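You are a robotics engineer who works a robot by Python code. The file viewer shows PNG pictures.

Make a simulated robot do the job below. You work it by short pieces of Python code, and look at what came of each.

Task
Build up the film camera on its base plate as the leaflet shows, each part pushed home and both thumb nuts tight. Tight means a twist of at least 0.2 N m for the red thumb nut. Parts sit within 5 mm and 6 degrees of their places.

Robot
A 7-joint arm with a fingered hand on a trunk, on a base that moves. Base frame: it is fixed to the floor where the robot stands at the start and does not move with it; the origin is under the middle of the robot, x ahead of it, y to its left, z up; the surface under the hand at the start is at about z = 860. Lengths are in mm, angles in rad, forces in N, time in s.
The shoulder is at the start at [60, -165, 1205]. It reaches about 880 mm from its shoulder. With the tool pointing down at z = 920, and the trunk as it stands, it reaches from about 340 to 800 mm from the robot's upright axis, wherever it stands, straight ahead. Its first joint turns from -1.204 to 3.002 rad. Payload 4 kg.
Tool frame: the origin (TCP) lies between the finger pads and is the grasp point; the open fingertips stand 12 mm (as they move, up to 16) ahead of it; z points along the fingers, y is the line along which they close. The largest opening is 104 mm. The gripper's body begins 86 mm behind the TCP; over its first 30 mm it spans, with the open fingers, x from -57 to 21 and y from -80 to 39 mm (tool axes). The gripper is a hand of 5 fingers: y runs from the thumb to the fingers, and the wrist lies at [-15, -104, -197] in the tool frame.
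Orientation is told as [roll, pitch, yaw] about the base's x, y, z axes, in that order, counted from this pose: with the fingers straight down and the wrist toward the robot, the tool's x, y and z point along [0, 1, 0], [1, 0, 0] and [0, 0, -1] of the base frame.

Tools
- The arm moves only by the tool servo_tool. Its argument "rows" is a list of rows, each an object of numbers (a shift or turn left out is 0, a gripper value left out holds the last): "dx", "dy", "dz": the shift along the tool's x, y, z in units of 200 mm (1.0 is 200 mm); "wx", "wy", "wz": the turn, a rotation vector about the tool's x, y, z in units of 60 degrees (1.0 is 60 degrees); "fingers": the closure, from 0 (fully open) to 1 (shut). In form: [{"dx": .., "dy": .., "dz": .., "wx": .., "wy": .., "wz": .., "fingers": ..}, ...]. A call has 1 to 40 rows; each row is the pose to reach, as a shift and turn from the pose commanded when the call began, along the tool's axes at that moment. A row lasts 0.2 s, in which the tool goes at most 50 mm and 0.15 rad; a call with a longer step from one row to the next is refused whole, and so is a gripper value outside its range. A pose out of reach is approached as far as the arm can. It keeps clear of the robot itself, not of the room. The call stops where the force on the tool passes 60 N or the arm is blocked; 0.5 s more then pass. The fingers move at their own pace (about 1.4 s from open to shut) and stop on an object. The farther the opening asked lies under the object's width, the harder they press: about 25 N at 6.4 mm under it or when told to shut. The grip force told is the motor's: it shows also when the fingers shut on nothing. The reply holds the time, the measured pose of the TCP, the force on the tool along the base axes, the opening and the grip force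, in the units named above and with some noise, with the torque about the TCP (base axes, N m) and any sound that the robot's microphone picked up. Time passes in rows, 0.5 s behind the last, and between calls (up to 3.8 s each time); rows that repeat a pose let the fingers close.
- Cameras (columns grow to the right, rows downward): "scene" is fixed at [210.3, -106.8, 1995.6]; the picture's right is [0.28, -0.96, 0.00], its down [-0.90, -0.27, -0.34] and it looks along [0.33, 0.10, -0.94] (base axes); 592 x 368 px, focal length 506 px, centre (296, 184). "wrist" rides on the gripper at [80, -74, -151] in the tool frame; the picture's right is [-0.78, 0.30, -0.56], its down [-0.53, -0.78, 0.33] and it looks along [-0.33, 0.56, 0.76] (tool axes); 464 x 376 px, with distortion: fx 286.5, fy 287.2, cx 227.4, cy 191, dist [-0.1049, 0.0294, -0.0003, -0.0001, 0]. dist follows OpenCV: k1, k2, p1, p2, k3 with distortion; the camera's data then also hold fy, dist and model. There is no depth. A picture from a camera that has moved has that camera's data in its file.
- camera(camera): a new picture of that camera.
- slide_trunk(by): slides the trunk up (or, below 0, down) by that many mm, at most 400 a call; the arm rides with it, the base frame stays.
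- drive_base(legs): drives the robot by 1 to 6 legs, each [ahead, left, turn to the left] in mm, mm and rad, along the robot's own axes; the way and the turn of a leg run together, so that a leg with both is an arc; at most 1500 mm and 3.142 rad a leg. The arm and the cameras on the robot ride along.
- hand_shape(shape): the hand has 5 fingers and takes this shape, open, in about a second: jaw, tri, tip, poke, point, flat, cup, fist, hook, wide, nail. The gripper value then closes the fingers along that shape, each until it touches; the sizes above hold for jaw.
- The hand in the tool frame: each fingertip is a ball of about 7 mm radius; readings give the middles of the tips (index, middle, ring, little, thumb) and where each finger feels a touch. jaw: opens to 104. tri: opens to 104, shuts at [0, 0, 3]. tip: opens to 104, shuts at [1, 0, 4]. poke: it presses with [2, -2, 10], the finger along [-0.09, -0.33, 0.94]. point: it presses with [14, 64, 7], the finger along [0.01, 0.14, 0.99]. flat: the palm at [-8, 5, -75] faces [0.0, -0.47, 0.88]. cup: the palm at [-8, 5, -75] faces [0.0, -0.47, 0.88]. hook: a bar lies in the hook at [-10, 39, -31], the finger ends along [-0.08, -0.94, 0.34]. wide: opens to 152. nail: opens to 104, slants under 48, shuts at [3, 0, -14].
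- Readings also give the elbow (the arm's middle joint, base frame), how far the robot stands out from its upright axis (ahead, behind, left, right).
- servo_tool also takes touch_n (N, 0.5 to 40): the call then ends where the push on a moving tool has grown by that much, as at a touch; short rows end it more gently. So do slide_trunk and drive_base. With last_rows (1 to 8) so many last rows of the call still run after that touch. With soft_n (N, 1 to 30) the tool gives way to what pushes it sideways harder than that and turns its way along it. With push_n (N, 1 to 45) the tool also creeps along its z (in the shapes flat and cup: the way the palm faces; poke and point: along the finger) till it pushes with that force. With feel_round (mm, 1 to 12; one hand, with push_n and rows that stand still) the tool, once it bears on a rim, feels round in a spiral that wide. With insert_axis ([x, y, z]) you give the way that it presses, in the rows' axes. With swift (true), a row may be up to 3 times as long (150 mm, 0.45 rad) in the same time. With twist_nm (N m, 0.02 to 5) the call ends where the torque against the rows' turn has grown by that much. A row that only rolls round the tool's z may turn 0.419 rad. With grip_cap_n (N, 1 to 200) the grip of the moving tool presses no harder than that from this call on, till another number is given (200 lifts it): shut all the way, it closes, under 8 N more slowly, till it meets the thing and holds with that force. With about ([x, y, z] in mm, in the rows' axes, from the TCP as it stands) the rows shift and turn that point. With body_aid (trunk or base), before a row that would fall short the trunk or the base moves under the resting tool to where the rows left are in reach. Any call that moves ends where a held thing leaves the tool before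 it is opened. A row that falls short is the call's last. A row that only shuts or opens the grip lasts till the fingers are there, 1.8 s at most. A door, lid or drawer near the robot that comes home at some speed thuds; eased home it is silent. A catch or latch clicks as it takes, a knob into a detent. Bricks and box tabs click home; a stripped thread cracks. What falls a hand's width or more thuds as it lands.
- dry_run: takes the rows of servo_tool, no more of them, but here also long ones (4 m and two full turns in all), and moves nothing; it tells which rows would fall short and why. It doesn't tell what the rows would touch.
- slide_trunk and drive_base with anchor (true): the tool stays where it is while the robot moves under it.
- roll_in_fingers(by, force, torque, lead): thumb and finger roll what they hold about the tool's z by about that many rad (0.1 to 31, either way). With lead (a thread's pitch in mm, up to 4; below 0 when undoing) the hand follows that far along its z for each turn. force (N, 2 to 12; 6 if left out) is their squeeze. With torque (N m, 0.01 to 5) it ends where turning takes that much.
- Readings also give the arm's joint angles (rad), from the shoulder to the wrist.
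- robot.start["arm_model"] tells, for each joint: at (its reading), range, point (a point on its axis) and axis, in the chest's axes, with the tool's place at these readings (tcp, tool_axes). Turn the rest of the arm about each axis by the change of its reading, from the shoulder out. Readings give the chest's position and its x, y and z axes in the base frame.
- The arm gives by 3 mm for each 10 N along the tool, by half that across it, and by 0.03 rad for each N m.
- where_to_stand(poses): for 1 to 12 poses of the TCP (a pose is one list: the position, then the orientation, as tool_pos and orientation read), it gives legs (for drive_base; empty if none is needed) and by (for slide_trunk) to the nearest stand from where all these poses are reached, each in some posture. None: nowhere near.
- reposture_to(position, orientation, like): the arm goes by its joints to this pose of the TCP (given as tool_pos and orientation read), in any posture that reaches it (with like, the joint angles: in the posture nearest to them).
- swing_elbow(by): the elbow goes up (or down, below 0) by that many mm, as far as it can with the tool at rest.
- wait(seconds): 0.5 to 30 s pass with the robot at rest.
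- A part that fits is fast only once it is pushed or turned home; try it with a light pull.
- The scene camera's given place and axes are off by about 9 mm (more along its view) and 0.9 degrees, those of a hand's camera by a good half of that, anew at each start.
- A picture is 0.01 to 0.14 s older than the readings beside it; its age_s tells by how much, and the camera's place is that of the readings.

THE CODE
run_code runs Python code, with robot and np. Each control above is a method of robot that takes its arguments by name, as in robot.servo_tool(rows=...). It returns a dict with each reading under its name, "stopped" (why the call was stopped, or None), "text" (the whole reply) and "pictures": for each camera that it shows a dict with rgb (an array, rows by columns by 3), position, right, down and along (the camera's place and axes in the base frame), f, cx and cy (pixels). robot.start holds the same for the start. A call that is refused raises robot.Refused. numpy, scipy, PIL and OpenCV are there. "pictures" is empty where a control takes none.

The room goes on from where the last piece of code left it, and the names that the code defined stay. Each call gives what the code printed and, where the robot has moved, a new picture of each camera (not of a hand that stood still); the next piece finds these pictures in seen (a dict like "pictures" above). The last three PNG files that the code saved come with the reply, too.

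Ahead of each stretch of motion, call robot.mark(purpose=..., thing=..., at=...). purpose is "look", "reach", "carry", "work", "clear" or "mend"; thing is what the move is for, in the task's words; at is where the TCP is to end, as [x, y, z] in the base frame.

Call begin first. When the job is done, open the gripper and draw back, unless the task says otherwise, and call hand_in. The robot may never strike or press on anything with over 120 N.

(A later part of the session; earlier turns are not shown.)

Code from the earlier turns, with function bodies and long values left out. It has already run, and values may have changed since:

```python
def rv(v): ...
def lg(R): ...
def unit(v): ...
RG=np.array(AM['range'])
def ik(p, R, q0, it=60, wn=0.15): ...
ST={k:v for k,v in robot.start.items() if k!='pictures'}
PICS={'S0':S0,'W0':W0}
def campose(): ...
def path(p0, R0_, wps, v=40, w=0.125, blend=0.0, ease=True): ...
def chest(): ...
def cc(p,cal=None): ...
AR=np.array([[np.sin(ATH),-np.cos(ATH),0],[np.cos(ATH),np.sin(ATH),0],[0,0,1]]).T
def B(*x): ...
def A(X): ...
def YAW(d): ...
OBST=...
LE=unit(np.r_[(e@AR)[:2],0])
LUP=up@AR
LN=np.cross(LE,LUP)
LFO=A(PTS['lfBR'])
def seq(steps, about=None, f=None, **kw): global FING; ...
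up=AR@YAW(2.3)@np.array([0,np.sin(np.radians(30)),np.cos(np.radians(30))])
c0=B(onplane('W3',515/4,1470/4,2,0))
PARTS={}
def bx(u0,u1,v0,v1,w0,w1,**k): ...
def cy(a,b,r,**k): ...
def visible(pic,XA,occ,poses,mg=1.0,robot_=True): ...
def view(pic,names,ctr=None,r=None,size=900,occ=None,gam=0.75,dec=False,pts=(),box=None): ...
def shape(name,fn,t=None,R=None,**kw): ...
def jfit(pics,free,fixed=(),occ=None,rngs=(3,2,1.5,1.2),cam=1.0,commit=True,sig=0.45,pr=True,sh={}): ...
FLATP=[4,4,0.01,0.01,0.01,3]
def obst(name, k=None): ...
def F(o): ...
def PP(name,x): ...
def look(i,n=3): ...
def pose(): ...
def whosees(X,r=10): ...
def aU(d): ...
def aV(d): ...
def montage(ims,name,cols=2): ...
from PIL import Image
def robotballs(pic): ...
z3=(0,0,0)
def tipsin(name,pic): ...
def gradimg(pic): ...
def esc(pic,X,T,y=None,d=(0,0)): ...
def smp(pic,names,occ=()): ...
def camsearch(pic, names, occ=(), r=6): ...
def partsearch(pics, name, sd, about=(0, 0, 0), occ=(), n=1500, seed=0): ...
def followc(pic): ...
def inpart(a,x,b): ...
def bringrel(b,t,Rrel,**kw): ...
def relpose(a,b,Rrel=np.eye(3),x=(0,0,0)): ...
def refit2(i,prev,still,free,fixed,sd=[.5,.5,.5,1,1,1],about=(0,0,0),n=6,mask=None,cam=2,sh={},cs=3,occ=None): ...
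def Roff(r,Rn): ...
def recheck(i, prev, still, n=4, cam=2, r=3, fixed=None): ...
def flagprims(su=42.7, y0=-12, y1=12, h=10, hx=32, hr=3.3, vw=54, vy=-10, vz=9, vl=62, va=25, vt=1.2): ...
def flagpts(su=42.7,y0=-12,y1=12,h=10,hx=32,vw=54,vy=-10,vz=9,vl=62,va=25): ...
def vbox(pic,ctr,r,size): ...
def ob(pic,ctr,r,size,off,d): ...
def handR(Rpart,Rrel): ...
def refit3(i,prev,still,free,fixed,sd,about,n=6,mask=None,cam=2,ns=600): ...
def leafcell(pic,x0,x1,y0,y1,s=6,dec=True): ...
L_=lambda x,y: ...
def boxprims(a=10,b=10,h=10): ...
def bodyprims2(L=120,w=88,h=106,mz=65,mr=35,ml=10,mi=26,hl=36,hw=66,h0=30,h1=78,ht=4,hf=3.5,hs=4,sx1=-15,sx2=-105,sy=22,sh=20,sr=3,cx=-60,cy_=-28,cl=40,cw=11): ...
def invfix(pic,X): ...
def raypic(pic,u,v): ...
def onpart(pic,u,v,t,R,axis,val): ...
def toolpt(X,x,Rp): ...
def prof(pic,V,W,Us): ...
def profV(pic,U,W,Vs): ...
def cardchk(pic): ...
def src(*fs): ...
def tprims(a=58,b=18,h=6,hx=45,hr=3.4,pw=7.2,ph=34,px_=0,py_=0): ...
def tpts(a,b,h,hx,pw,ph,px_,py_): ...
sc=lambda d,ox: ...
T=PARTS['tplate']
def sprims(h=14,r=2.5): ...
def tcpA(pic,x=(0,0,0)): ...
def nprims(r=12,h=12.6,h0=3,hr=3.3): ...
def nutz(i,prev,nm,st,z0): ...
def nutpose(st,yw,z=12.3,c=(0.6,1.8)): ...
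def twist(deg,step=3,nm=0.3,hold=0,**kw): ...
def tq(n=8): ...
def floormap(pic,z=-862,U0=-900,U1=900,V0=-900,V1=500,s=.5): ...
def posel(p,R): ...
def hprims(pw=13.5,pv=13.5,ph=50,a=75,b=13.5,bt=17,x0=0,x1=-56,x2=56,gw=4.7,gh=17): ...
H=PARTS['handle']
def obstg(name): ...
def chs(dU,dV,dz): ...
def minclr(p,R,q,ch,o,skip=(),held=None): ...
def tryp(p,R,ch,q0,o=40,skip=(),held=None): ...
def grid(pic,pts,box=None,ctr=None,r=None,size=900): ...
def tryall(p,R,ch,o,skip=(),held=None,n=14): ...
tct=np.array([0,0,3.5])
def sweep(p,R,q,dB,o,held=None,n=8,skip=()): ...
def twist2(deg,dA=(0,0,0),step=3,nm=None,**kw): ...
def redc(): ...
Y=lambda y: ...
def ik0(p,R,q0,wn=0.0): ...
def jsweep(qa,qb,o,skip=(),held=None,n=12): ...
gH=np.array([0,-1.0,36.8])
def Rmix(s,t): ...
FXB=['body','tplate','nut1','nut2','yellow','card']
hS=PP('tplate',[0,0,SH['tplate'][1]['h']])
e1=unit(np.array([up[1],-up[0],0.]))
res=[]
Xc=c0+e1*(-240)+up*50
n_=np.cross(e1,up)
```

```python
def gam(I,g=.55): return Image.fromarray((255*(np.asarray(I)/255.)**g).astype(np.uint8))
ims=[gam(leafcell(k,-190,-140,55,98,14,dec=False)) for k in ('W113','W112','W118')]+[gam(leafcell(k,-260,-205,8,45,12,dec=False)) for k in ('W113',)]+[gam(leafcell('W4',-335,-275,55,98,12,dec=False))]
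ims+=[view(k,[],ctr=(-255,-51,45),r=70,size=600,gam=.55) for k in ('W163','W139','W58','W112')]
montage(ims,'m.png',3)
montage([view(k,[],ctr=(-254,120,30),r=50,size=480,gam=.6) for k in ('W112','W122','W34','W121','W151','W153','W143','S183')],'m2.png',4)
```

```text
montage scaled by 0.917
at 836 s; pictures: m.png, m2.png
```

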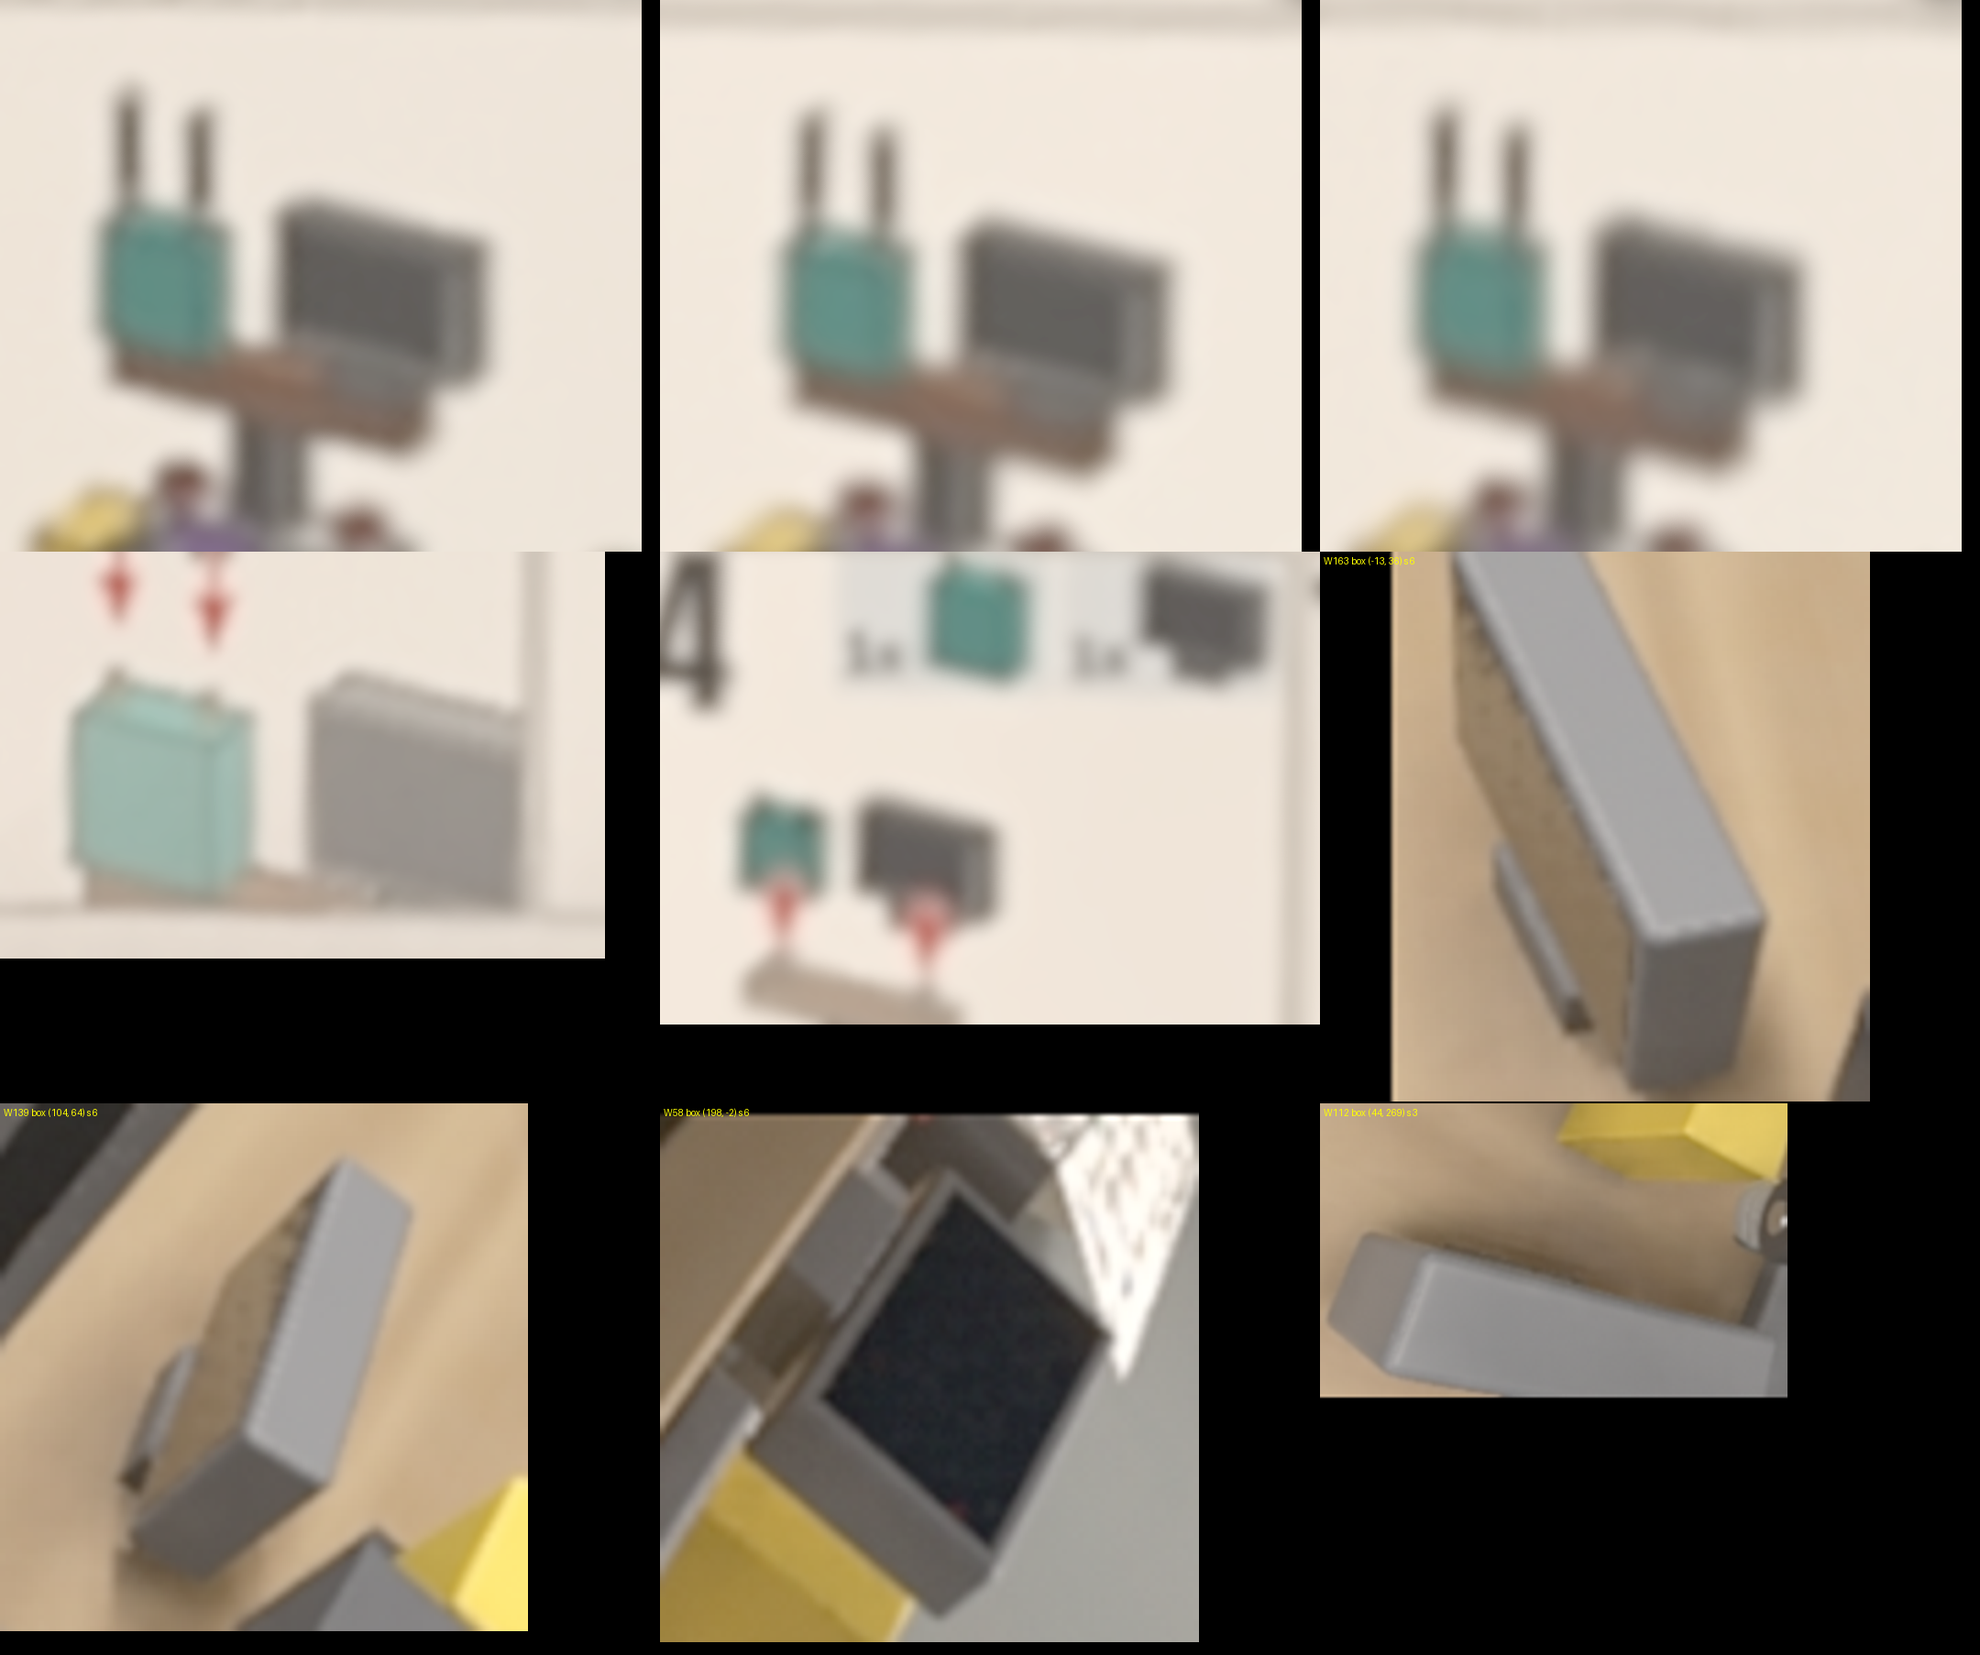

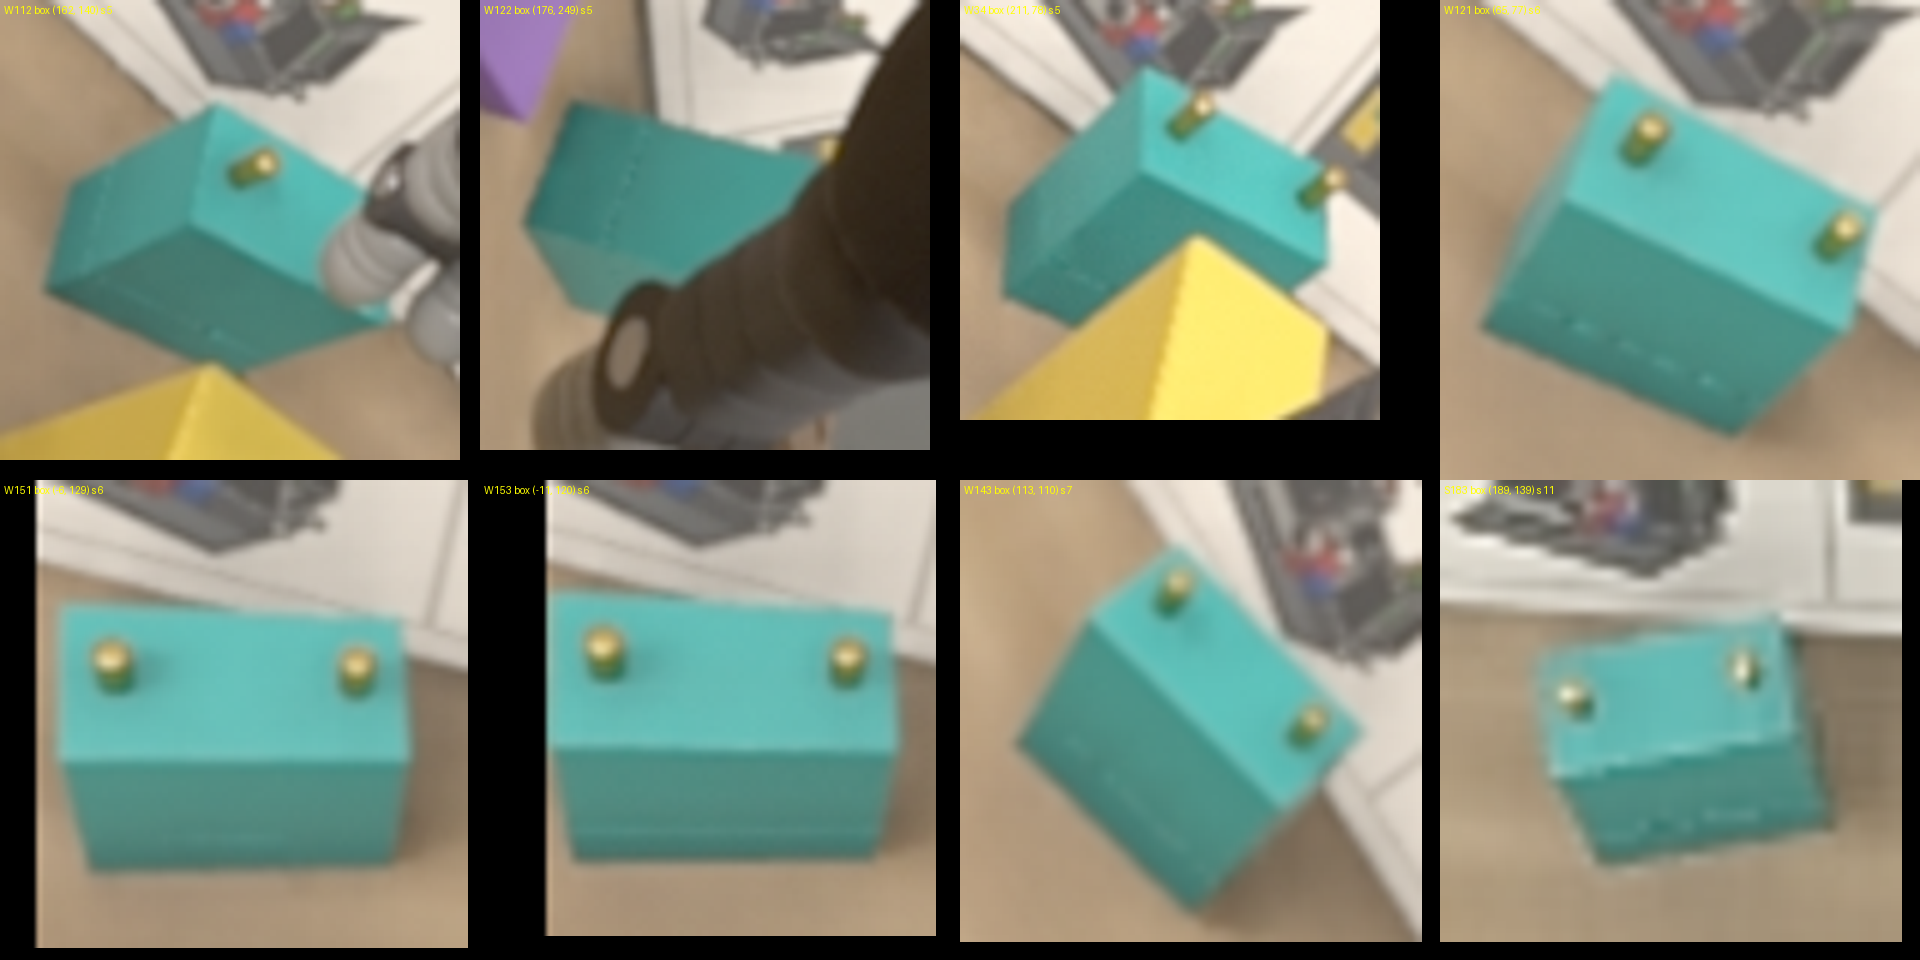

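```python
def teprims(a=25.6,b=13.4,h=52.6,pxx=17.5,pr=2.5,pl_=10):
    return [bx(-a,a,-b,b,0,h)]+[cy([x,0,h],[x,0,h+pl_],pr,wt=.5) for x in(-pxx,pxx)]
shape('teal',teprims,np.array([-254.2,119.7,0]),YAW(16));TE=PARTS['teal']
tp=['W112','W34','W121','W151','W153','W143','W148','S183']
for k in tp: camsearch(k,['teal'],r=2.5) if k[0]=='W' else None
jfit(tp,{'teal':FLATP},cam=1.3,rngs=(3,2,1.5,1.2),sh={'teal':dict(a=1,b=1,h=3,pxx=1,pr=.5,pl_=2)})
def moprims(a=47,b=11,h0=20,h=82,fa=20,fb=14,sa=43,s0=25,s1=78):
    return [bx(-a,a,-b,b,h0,h),bx(-fa,fa,-fb,fb,0,h0)]
shape('monitor',moprims,np.array([-255.5,-51,0]),YAW(0));MO=PARTS['monitor']
mp=['W163','W139','W138','W58','W57','W143','W112','S183']
montage([view(k,['teal'],ctr=(-254,120,30),r=48,size=480,gam=.6) for k in ('W112','W34','W121','W143')]+[view(k,['monitor'],ctr=(-255,-51,45),r=65,size=480,gam=.55) for k in mp],'m.png',4)
```

```text
camsearch W112 [ 2.3 -1.8 -1.6 -0.1 -0.1 -0.1] score 4.96
camsearch W34 [ 1.3 -2.2 -2.6  0.  -0.2  0.2] score 4.86
camsearch W121 [ 0.6 -2.5  0.2 -0.2 -0.2 -0.2] score 5.31
camsearch W151 [ 0.9 -4.1  1.1  0.  -0.1 -0.2] score 4.96
camsearch W153 [ 1.3 -1.3  1.4 -0.1  0.1  0.1] score 5.38
camsearch W143 [ 0.2 -1.2  0.4 -0.1  0.  -0.3] score 5.33
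camsearch W148 [-0.5 -1.5  0.2 -0.3 -0.1 -0.3] score 5.28
teal t [-251.89, 116.97, -0.0] rot [0.0, -0.0, 16.52] sd [0.51, 0.61, 0.01, 0.01, 0.01, 0.17]
  shape teal {'a': (25.6, 0.1), 'b': (13.9, 0.1), 'h': (53.5, 0.2), 'pxx': (17.8, 0.1), 'pr': (2.5, 0.1), 'pl_': (10.5, 0.2)}
   [('W112', 'teal', 102, 0.13), ('W34', 'teal', 118, 0.17), ('W121', 'teal', 122, 0.11), ('W151', 'teal', 102, 0.09), ('W153', 'teal', 91, 0.1), ('W143', 'teal', 104, 0.12), ('W148', 'teal', 98, 0.1), ('S183', 'teal', 72, 0.11)]
   cam {'W112': [0.24, 0.37, -1.21, -0.15, -0.06, 0.09], 'W34': [-0.57, -0.63, -0.41, -0.23, 0.07, 0.18], 'W121': [-0.08, -0.24, -0.23, -0.12, 0.06, -0.03], 'W151': [-0.12, -0.89, 0.4, -0.16, 0.01, -0.02], 'W153': [-0.49, 0.45, 0.48, 0.09, 0.2, -0.07], 'W143': [0.05, 0.12, -0.11, 0.12, 0.08, 0.04], 'W148': [-0.05, -0.3, -0.15, -0.04, 0.03, 0.07], 'S183': [-1.04, -0.21, -1.0, 0.0, -0.0, -0.0]}
at 836 s; pictures: m.png
```

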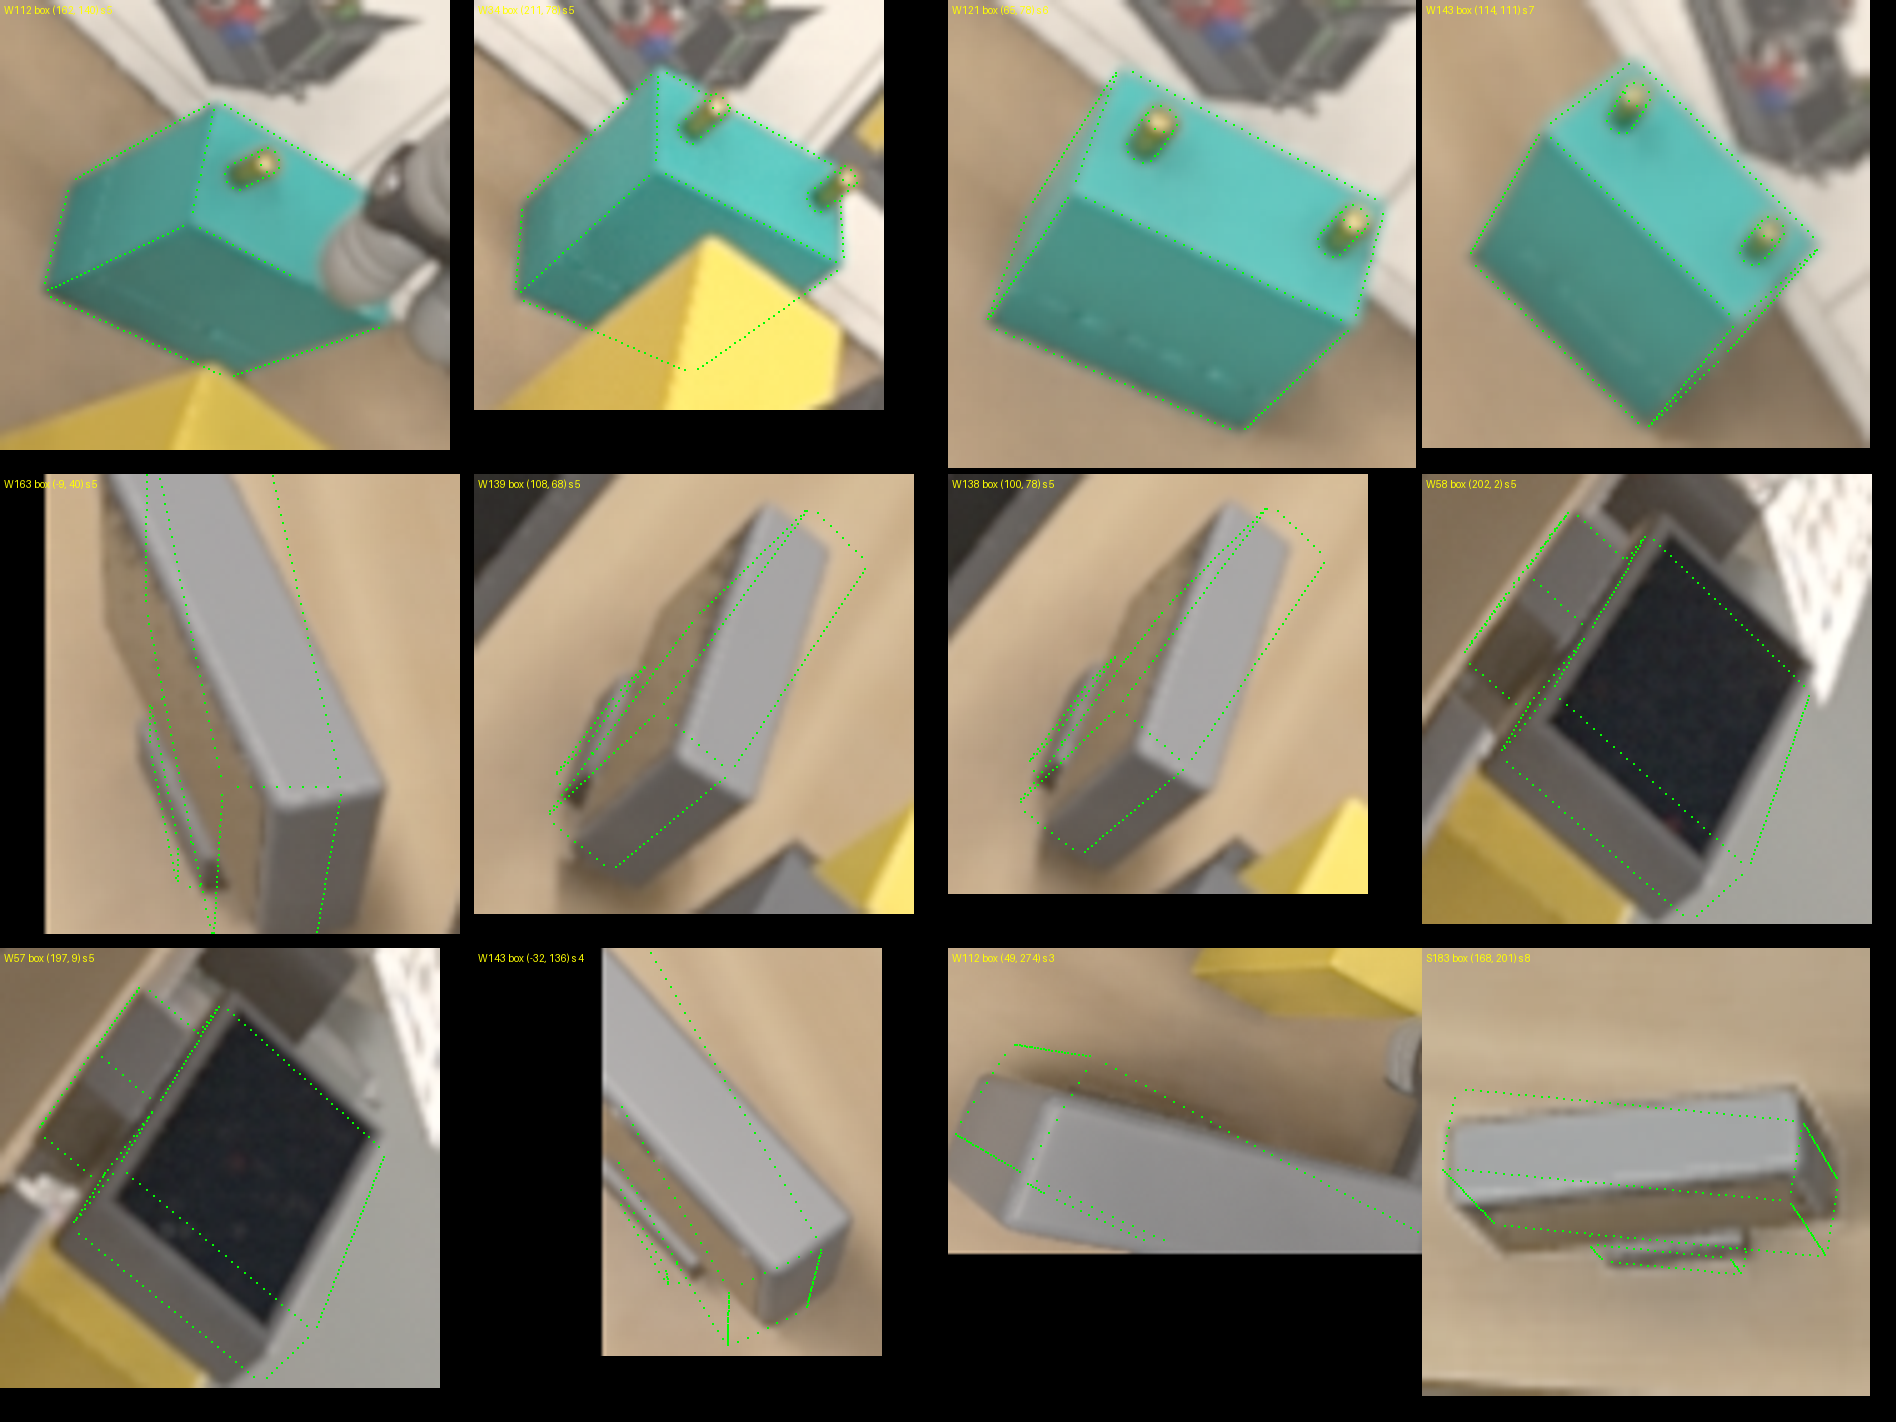

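```python
MO['R']=YAW(10.5);MO['t']=np.array([-255,-51,0.])
mp=['W163','W139','W138','W58','W57','W160','W143','W112','S183']
partsearch(mp,'monitor',[2,2,.01,.01,.01,1.5],n=200)
jfit(mp,{'monitor':FLATP},cam=1.3,rngs=(3,2,1.5,1.2),sh={'monitor':dict(a=1.5,b=1.5,h0=2,h=2,fa=2,fb=1.5)})
montage([view(k,['monitor'],ctr=(-255,-51,45),r=65,size=480,gam=.55) for k in mp if k!='W138'],'m.png',4)
for k in ('teal','monitor'): OBST.pop(k,None);obst(k)
# own leaflet as an obstacle
for i,s in enumerate(np.linspace(0,300,16)):
    X=A(c0+up*s+e1*(-210));OBST['lf1_%d'%i]=np.array([X[0],X[1]+4,np.degrees(np.arctan2((e1@AR)[1],(e1@AR)[0])),424,12,X[2]-10,X[2]+10])
print(OBST['lf1_0'],OBST['lf1_15'])
```

```text
partsearch monitor [ 2.  -0.3 -0.   0.  -0.   1. ] score 3.87 from 3.65 [np.float64(3.86), np.float64(3.87), np.float64(3.87), np.float64(3.87), np.float64(3.86)]
monitor t [-254.94, -50.56, -0.0] rot [0.0, -0.0, 11.59] sd [0.54, 0.46, 0.01, 0.01, 0.01, 0.1]
  shape monitor {'a': (46.2, 0.1), 'b': (11.4, 0.0), 'h0': (19.2, 0.2), 'h': (78.4, 0.2), 'fa': (19.4, 0.2), 'fb': (14.1, 0.1)}
   [('W163', 'monitor', 124, 0.15), ('W139', 'monitor', 118, 0.21), ('W138', 'monitor', 115, 0.16), ('W58', 'monitor', 130, 0.15), ('W57', 'monitor', 115, 0.16), ('W160', 'monitor', 119, 0.19), ('W143', 'monitor', 86, 0.36), ('W112', 'monitor', 140, 0.18), ('S183', 'monitor', 81, 0.14)]
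   cam {'W163': [0.17, 0.01, 0.59, 0.11, 0.1, 0.14], 'W139': [-0.21, -0.31, -0.04, 0.15, 0.23, 0.12], 'W138': [0.01, -0.54, 0.11, -0.0, 0.18, 0.06], 'W58': [-0.75, -0.09, -0.38, 0.08, -0.02, 0.04], 'W57': [-0.5, -0.68, 0.25, 0.13, 0.07, 0.37], 'W160': [0.17, 0.21, 0.49, 0.07, 0.03, -0.01], 'W143': [-0.54, -0.81, -0.71, 0.27, 0.01, 0.11], 'W112': [1.45, 0.24, -0.06, -0.23, -0.42, 0.06], 'S183': [-1.65, 0.38, -0.26, 0.0, 0.0, -0.0]}
[-329.03  155.86    2.3   424.     12.    -10.     10.  ] [-335.05  305.74    2.3   424.     12.    249.81  269.81]
at 836 s; pictures: m.png
```

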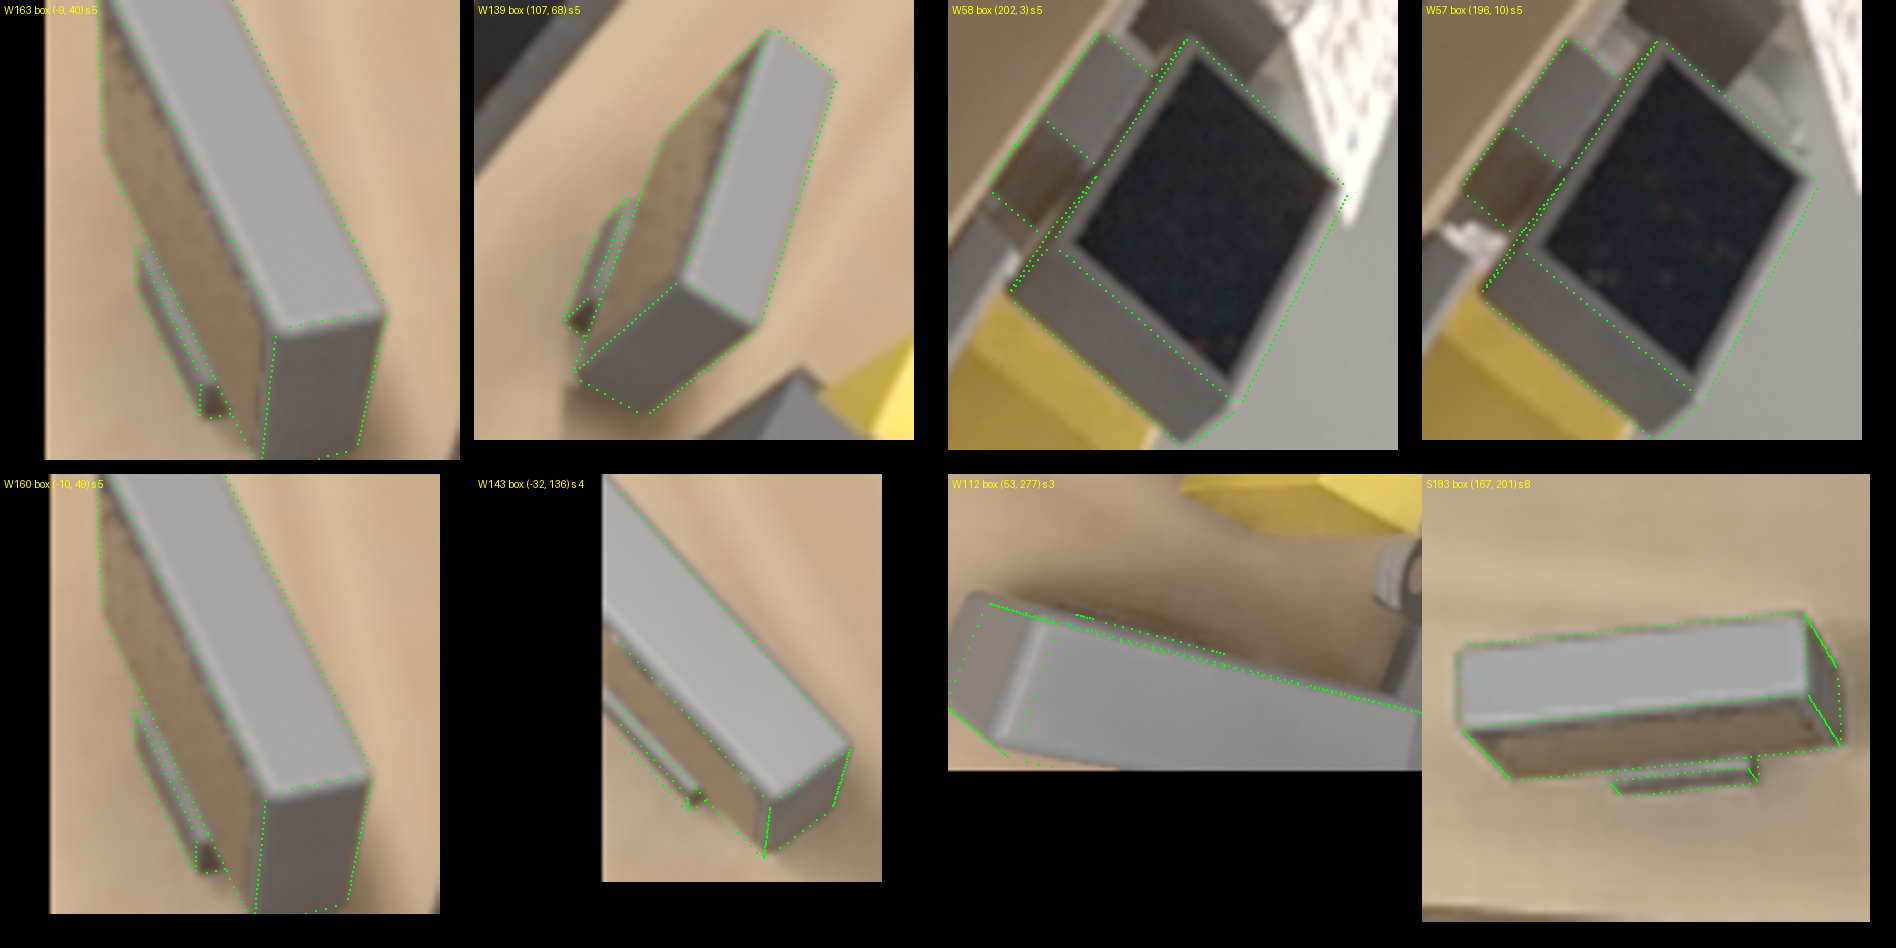

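```python
pegL=PP('handle',[55,0,58.3+16.4]);pegR=PP('handle',[-55,0,58.3+16.4]);print(pegL,pegR)
gT=np.array([0,0,38.0]);p0,R0=campose()
def evalc(wps,start,q,o,skip=(),held=None,blend=2.2):
    ps=path(start[0],start[1],wps,blend=blend);c,Rc=chest();qs=[];worst=0;best=(999,)
    for i,x in enumerate(ps):
        q,ea,eb=ik(Rc.T@(x[0]-c),Rc.T@x[1],q,it=12,wn=0.05);qs.append(q);worst=max(worst,ea+300*eb)
        b,el=minclr(x[0],x[1],q,(c,Rc),o,skip,held)
        if b[0]<best[0]: best=(round(float(b[0])),b[1],b[2],i)
    Q=np.array(qs);print('    rows',len(ps),'err %.0f'%worst,'q',q.round(2).tolist(),'mg',np.minimum(Q-RG[:,0],RG[:,1]-Q).min(0).round(2).tolist(),'el',el.round().tolist(),best,'end',(round(float(b[0])),)+b[1:]);return ps,qs
for nm,Rrel,o in (('thick0',np.eye(3),44),('thick-20',aV(-20),44),('thick-30',aV(-30),44),('wide0',YAW(-90),68),('wide15',aU(15)@YAW(-90),68),('wide30',aU(30)@YAW(-90),68)):
    print(nm);Rg=handR(TE['R'],Rrel);pg=B(PP('teal',gT))-Rg@tct;Rm=rv(lg(Rg@R0.T)*.45)@R0
    wps=[(p0+AR@[0,-28,3],R0),(p0+AR@[-10,-75,25],R0),(B([-190,-70,280]),Rm),(pg+AR@[-10,-25,130],Rg),(pg,Rg)]
    ps,qs=evalc(wps,(p0,R0),np.array(ST['joint angles']),o,skip=('table','teal#0','teal#1','teal#2','card#0','nut1#0','nut2#0','handle#0','tplate#1'))
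    Rs=handR(YAW(-.6),Rrel);pS_=B(pegL+gT)-Rs@tct
    evalc([(pg+AR@[0,-15,150],Rg),(pS_+AR@[-80,0,40],Rs),(pS_+[0,0,30],Rs),(pS_,Rs)],(pg,Rg),qs[-1],o-16,skip=('table','teal#0','teal#1','teal#2'))
```

```text
[-114.84   18.21  259.13] [ -4.84  17.07 259.13]
thick0
    rows 24 err 176 q [0.66, 0.49, -1.16, 1.6, 0.33, -1.01, 0.83] mg [1.8, 0.89, 0.7, 0.02, 1.03, 0.5, 1.85] el [46.0, -171.0, 279.0] (-13, 'handle#1', 33, 23) end (-13, 'handle#1', 33)
    rows 14 err 0 q [0.9, 1.02, -0.9, 2.39, 0.79, -1.62, 1.14] mg [1.82, 0.9, 1.41, 0.12, 2.03, 0.13, 1.81] el [182.0, -207.0, 409.0] (-13, 'handle#1', 33, 0) end (20, 'handle#3', 5)
thick-20
    rows 22 err 134 q [0.55, 0.3, -1.07, 1.56, -0.05, -1.3, 0.67] mg [1.7, 0.7, 0.7, 0.02, 1.03, 0.31, 1.85] el [-14.0, -185.0, 242.0] (4, 'handle#1', 5, 0) end (13, 'lf1_1', 5)
    rows 14 err 90 q [1.4, 0.86, -1.49, 2.35, 0.76, -1.84, 1.26] mg [1.56, 0.71, 1.08, 0.16, 2.02, 0.02, 1.72] el [146.0, -133.0, 478.0] (17, 'handle#3', 0, 13) end (17, 'handle#3', 0)
thick-30
    rows 21 err 108 q [0.5, 0.21, -1.04, 1.5, -0.25, -1.38, 0.58] mg [1.65, 0.61, 0.7, 0.02, 1.03, 0.25, 1.85] el [-46.0, -195.0, 228.0] (4, 'handle#1', 5, 0) end (13, 'lf1_1', 0)
    rows 14 err 76 q [0.29, -0.24, -0.28, 2.31, -0.79, -1.91, -0.44] mg [1.44, 0.05, 1.53, 0.2, 1.92, 0.02, 2.44] el [-184.0, -255.0, 207.0] (16, 'handle#3', 0, 13) end (16, 'handle#3', 0)
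wide0
    rows 32 err 6 q [0.43, -0.29, -0.37, 1.14, -0.74, -1.74, 1.66] mg [1.25, 0.02, 0.69, 0.07, 1.03, 0.02, 1.35] el [-205.0, -214.0, 232.0] (4, 'handle#1', 5, 0) end (21, 'lf1_1', 0)
    rows 14 err 237 q [0.49, -0.38, -0.04, 2.01, -1.45, -1.99, 0.79] mg [1.59, 0.02, 2.14, 0.51, 1.27, 0.02, 1.35] el [-226.0, -199.0, 250.0] (28, 'lf1_1', 0, 0) end (28, 'handle#3', 5)
wide15
    rows 32 err 0 q [0.28, -0.22, -0.45, 1.36, -0.75, -1.59, 1.8] mg [1.24, 0.07, 0.69, 0.08, 1.03, 0.18, 1.2] el [-182.0, -258.0, 205.0] (4, 'handle#1', 5, 0) end (23, 'lf1_1', 0)
    rows 14 err 150 q [0.35, -0.38, -0.18, 2.17, -1.29, -1.99, 1.02] mg [1.44, 0.02, 2.06, 0.34, 1.43, 0.02, 1.21] el [-229.0, -241.0, 229.0] (27, 'handle#3', 5, 13) end (27, 'handle#3', 5)
wide30
    rows 32 err 0 q [0.17, -0.12, -0.55, 1.47, -0.78, -1.42, 2.04] mg [1.24, 0.2, 0.69, 0.09, 1.03, 0.26, 0.97] el [-150.0, -293.0, 189.0] (4, 'handle#1', 5, 0) end (25, 'lf1_1', 0)
    rows 14 err 42 q [0.2, -0.31, -0.31, 2.31, -1.14, -1.95, 1.29] mg [1.32, 0.02, 1.99, 0.2, 1.56, 0.02, 0.98] el [-208.0, -284.0, 206.0] (25, 'handle#3', 5, 13) end (25, 'handle#3', 5)
at 836 s; pictures: none, as the robot has not moved
```

```python
print(pose())
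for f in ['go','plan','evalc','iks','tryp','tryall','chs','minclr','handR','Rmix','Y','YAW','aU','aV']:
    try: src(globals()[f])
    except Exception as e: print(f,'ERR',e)
```

```text
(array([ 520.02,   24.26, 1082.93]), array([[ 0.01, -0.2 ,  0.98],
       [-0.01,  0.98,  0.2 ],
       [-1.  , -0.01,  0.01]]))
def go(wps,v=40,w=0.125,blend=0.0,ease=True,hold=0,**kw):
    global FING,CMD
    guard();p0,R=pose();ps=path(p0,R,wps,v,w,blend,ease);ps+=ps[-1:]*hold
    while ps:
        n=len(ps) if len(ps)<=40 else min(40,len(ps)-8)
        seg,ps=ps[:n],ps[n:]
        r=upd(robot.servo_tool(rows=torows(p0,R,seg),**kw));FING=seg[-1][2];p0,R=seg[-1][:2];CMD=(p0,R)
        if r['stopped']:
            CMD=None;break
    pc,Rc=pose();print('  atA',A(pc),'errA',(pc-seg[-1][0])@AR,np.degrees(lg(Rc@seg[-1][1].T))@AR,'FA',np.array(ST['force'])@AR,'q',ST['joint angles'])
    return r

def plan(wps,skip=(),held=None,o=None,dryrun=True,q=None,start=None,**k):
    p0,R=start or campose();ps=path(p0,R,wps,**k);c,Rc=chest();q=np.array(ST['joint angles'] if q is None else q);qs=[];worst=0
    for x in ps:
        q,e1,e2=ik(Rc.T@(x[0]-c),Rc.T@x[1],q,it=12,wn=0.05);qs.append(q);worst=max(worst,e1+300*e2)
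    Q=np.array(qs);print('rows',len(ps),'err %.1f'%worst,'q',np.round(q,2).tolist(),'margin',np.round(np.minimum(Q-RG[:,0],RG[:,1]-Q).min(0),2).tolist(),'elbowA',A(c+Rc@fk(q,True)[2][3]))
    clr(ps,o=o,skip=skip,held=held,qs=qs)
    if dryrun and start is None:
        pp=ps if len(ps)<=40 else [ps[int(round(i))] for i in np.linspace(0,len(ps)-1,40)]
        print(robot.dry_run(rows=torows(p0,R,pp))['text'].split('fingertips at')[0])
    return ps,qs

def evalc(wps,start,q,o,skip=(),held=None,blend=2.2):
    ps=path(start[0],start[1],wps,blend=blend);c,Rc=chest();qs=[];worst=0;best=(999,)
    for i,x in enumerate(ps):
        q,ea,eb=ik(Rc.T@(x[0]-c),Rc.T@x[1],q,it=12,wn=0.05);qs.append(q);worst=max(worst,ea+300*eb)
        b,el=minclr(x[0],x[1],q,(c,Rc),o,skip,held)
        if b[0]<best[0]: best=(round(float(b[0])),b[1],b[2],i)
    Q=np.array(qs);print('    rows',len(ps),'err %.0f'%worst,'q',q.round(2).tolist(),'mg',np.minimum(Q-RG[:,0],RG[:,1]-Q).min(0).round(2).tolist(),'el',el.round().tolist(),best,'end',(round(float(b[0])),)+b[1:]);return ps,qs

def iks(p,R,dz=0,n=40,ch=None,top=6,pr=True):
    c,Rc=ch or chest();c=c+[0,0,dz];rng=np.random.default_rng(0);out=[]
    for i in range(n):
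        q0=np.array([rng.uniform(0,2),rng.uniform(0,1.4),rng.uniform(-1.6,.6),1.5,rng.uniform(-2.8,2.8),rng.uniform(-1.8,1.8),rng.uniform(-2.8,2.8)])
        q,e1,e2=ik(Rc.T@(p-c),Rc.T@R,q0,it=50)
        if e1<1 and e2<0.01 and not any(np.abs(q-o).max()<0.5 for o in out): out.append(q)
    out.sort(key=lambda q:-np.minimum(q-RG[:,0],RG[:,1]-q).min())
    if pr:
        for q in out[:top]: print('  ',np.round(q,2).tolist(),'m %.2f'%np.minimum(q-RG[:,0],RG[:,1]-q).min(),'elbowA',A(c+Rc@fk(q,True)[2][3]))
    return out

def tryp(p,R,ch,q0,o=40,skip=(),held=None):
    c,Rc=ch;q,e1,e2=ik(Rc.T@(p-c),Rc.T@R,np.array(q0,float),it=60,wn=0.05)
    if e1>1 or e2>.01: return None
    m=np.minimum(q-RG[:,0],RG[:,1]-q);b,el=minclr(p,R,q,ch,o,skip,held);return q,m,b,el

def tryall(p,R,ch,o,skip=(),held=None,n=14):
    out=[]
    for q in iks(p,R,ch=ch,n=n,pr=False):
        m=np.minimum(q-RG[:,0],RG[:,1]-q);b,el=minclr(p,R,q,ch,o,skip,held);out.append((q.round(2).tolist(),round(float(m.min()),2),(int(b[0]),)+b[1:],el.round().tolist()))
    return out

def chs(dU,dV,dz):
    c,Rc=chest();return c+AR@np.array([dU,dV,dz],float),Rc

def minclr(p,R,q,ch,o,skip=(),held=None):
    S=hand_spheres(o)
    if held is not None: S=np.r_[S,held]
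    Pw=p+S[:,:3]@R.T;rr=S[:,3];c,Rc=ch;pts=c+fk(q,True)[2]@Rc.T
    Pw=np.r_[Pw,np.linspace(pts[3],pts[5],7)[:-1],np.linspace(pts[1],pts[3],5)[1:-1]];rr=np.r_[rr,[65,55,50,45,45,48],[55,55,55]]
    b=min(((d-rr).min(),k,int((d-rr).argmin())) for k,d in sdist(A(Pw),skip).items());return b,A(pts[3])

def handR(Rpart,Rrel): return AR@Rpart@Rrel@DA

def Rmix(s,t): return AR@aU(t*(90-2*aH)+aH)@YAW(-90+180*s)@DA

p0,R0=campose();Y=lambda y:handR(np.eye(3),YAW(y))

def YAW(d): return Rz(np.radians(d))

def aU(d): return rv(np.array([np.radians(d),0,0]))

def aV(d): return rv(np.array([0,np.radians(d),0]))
at 836 s; pictures: none, as the robot has not moved
```

```python
pics=look(184,3)
montage([view('S184',[],size=1184),view('W184',[],size=928)],'m.png',1)
print([ (k) for k in PICS][-60:])
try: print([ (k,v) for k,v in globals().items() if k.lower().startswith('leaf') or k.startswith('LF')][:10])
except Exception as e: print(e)
import os;print(sorted(os.listdir('.'))[:200])
```

```text
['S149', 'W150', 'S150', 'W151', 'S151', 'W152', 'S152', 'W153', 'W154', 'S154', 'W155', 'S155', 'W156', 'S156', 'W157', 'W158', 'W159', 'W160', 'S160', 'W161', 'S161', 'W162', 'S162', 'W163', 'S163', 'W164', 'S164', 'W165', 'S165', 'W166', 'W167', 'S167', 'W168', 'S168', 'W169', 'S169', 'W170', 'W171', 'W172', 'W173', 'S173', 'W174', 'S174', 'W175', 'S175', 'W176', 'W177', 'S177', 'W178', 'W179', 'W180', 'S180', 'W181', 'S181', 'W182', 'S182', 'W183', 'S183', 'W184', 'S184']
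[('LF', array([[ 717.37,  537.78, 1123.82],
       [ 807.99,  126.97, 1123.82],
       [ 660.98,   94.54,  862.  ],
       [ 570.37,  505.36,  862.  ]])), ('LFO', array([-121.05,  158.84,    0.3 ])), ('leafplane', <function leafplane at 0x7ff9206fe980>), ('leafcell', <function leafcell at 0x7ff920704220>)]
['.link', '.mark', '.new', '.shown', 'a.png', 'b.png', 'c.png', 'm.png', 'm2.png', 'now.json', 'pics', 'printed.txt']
at 836 s; pictures: m.png
```

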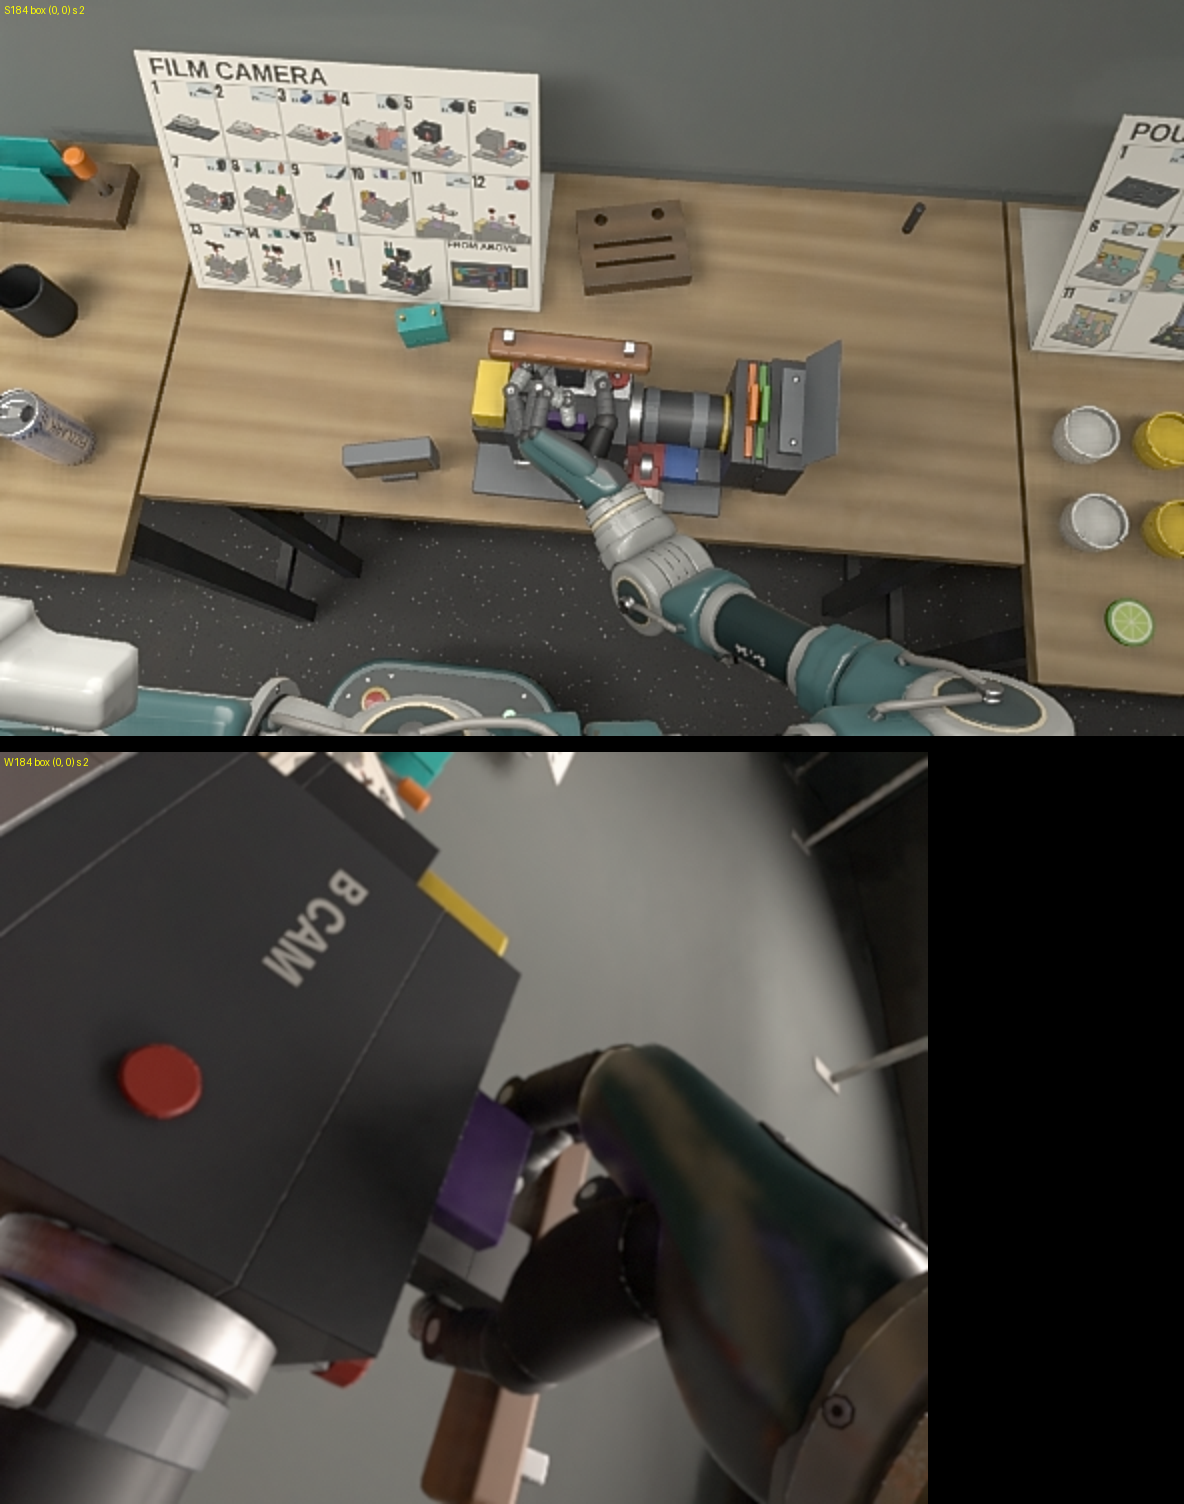

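```python
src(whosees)
print(LFO,LE,LUP,LN,c0,e1,up)
ctr=LFO+LE*(-250)+LUP*50
try:
    r=whosees(ctr);print(r)
except Exception as e: print(e)
```

```text
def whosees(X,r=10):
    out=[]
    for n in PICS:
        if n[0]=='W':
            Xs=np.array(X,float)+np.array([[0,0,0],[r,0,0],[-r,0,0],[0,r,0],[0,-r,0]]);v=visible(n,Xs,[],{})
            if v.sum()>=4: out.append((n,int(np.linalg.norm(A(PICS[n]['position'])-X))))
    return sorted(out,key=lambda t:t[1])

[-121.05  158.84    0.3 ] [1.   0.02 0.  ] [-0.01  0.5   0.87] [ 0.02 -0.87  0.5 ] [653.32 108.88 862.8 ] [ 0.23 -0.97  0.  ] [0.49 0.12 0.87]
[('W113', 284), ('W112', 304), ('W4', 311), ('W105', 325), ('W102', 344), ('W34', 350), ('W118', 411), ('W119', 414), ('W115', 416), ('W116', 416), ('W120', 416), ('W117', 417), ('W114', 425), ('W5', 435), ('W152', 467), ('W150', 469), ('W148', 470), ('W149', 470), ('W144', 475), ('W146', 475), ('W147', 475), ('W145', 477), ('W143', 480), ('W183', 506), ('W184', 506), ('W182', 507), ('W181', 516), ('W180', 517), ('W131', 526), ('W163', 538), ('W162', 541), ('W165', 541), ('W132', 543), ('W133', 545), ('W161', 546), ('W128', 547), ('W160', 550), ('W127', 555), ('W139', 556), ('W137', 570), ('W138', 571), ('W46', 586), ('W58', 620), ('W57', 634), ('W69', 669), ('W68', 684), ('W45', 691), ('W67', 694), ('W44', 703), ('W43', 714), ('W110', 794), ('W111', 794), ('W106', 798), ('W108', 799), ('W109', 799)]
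at 836 s; pictures: none, as the robot has not moved
```

```python
ims=[]
for pic in ['W113','W112','W4','W105','W102','W34']:
    try: ims.append(leafcell(pic,-350,0,0,100,s=4))
    except Exception as e: print(pic,e)
montage(ims,'m.png',1)
```

```text
montage scaled by 0.825
at 836 s; pictures: m.png
```

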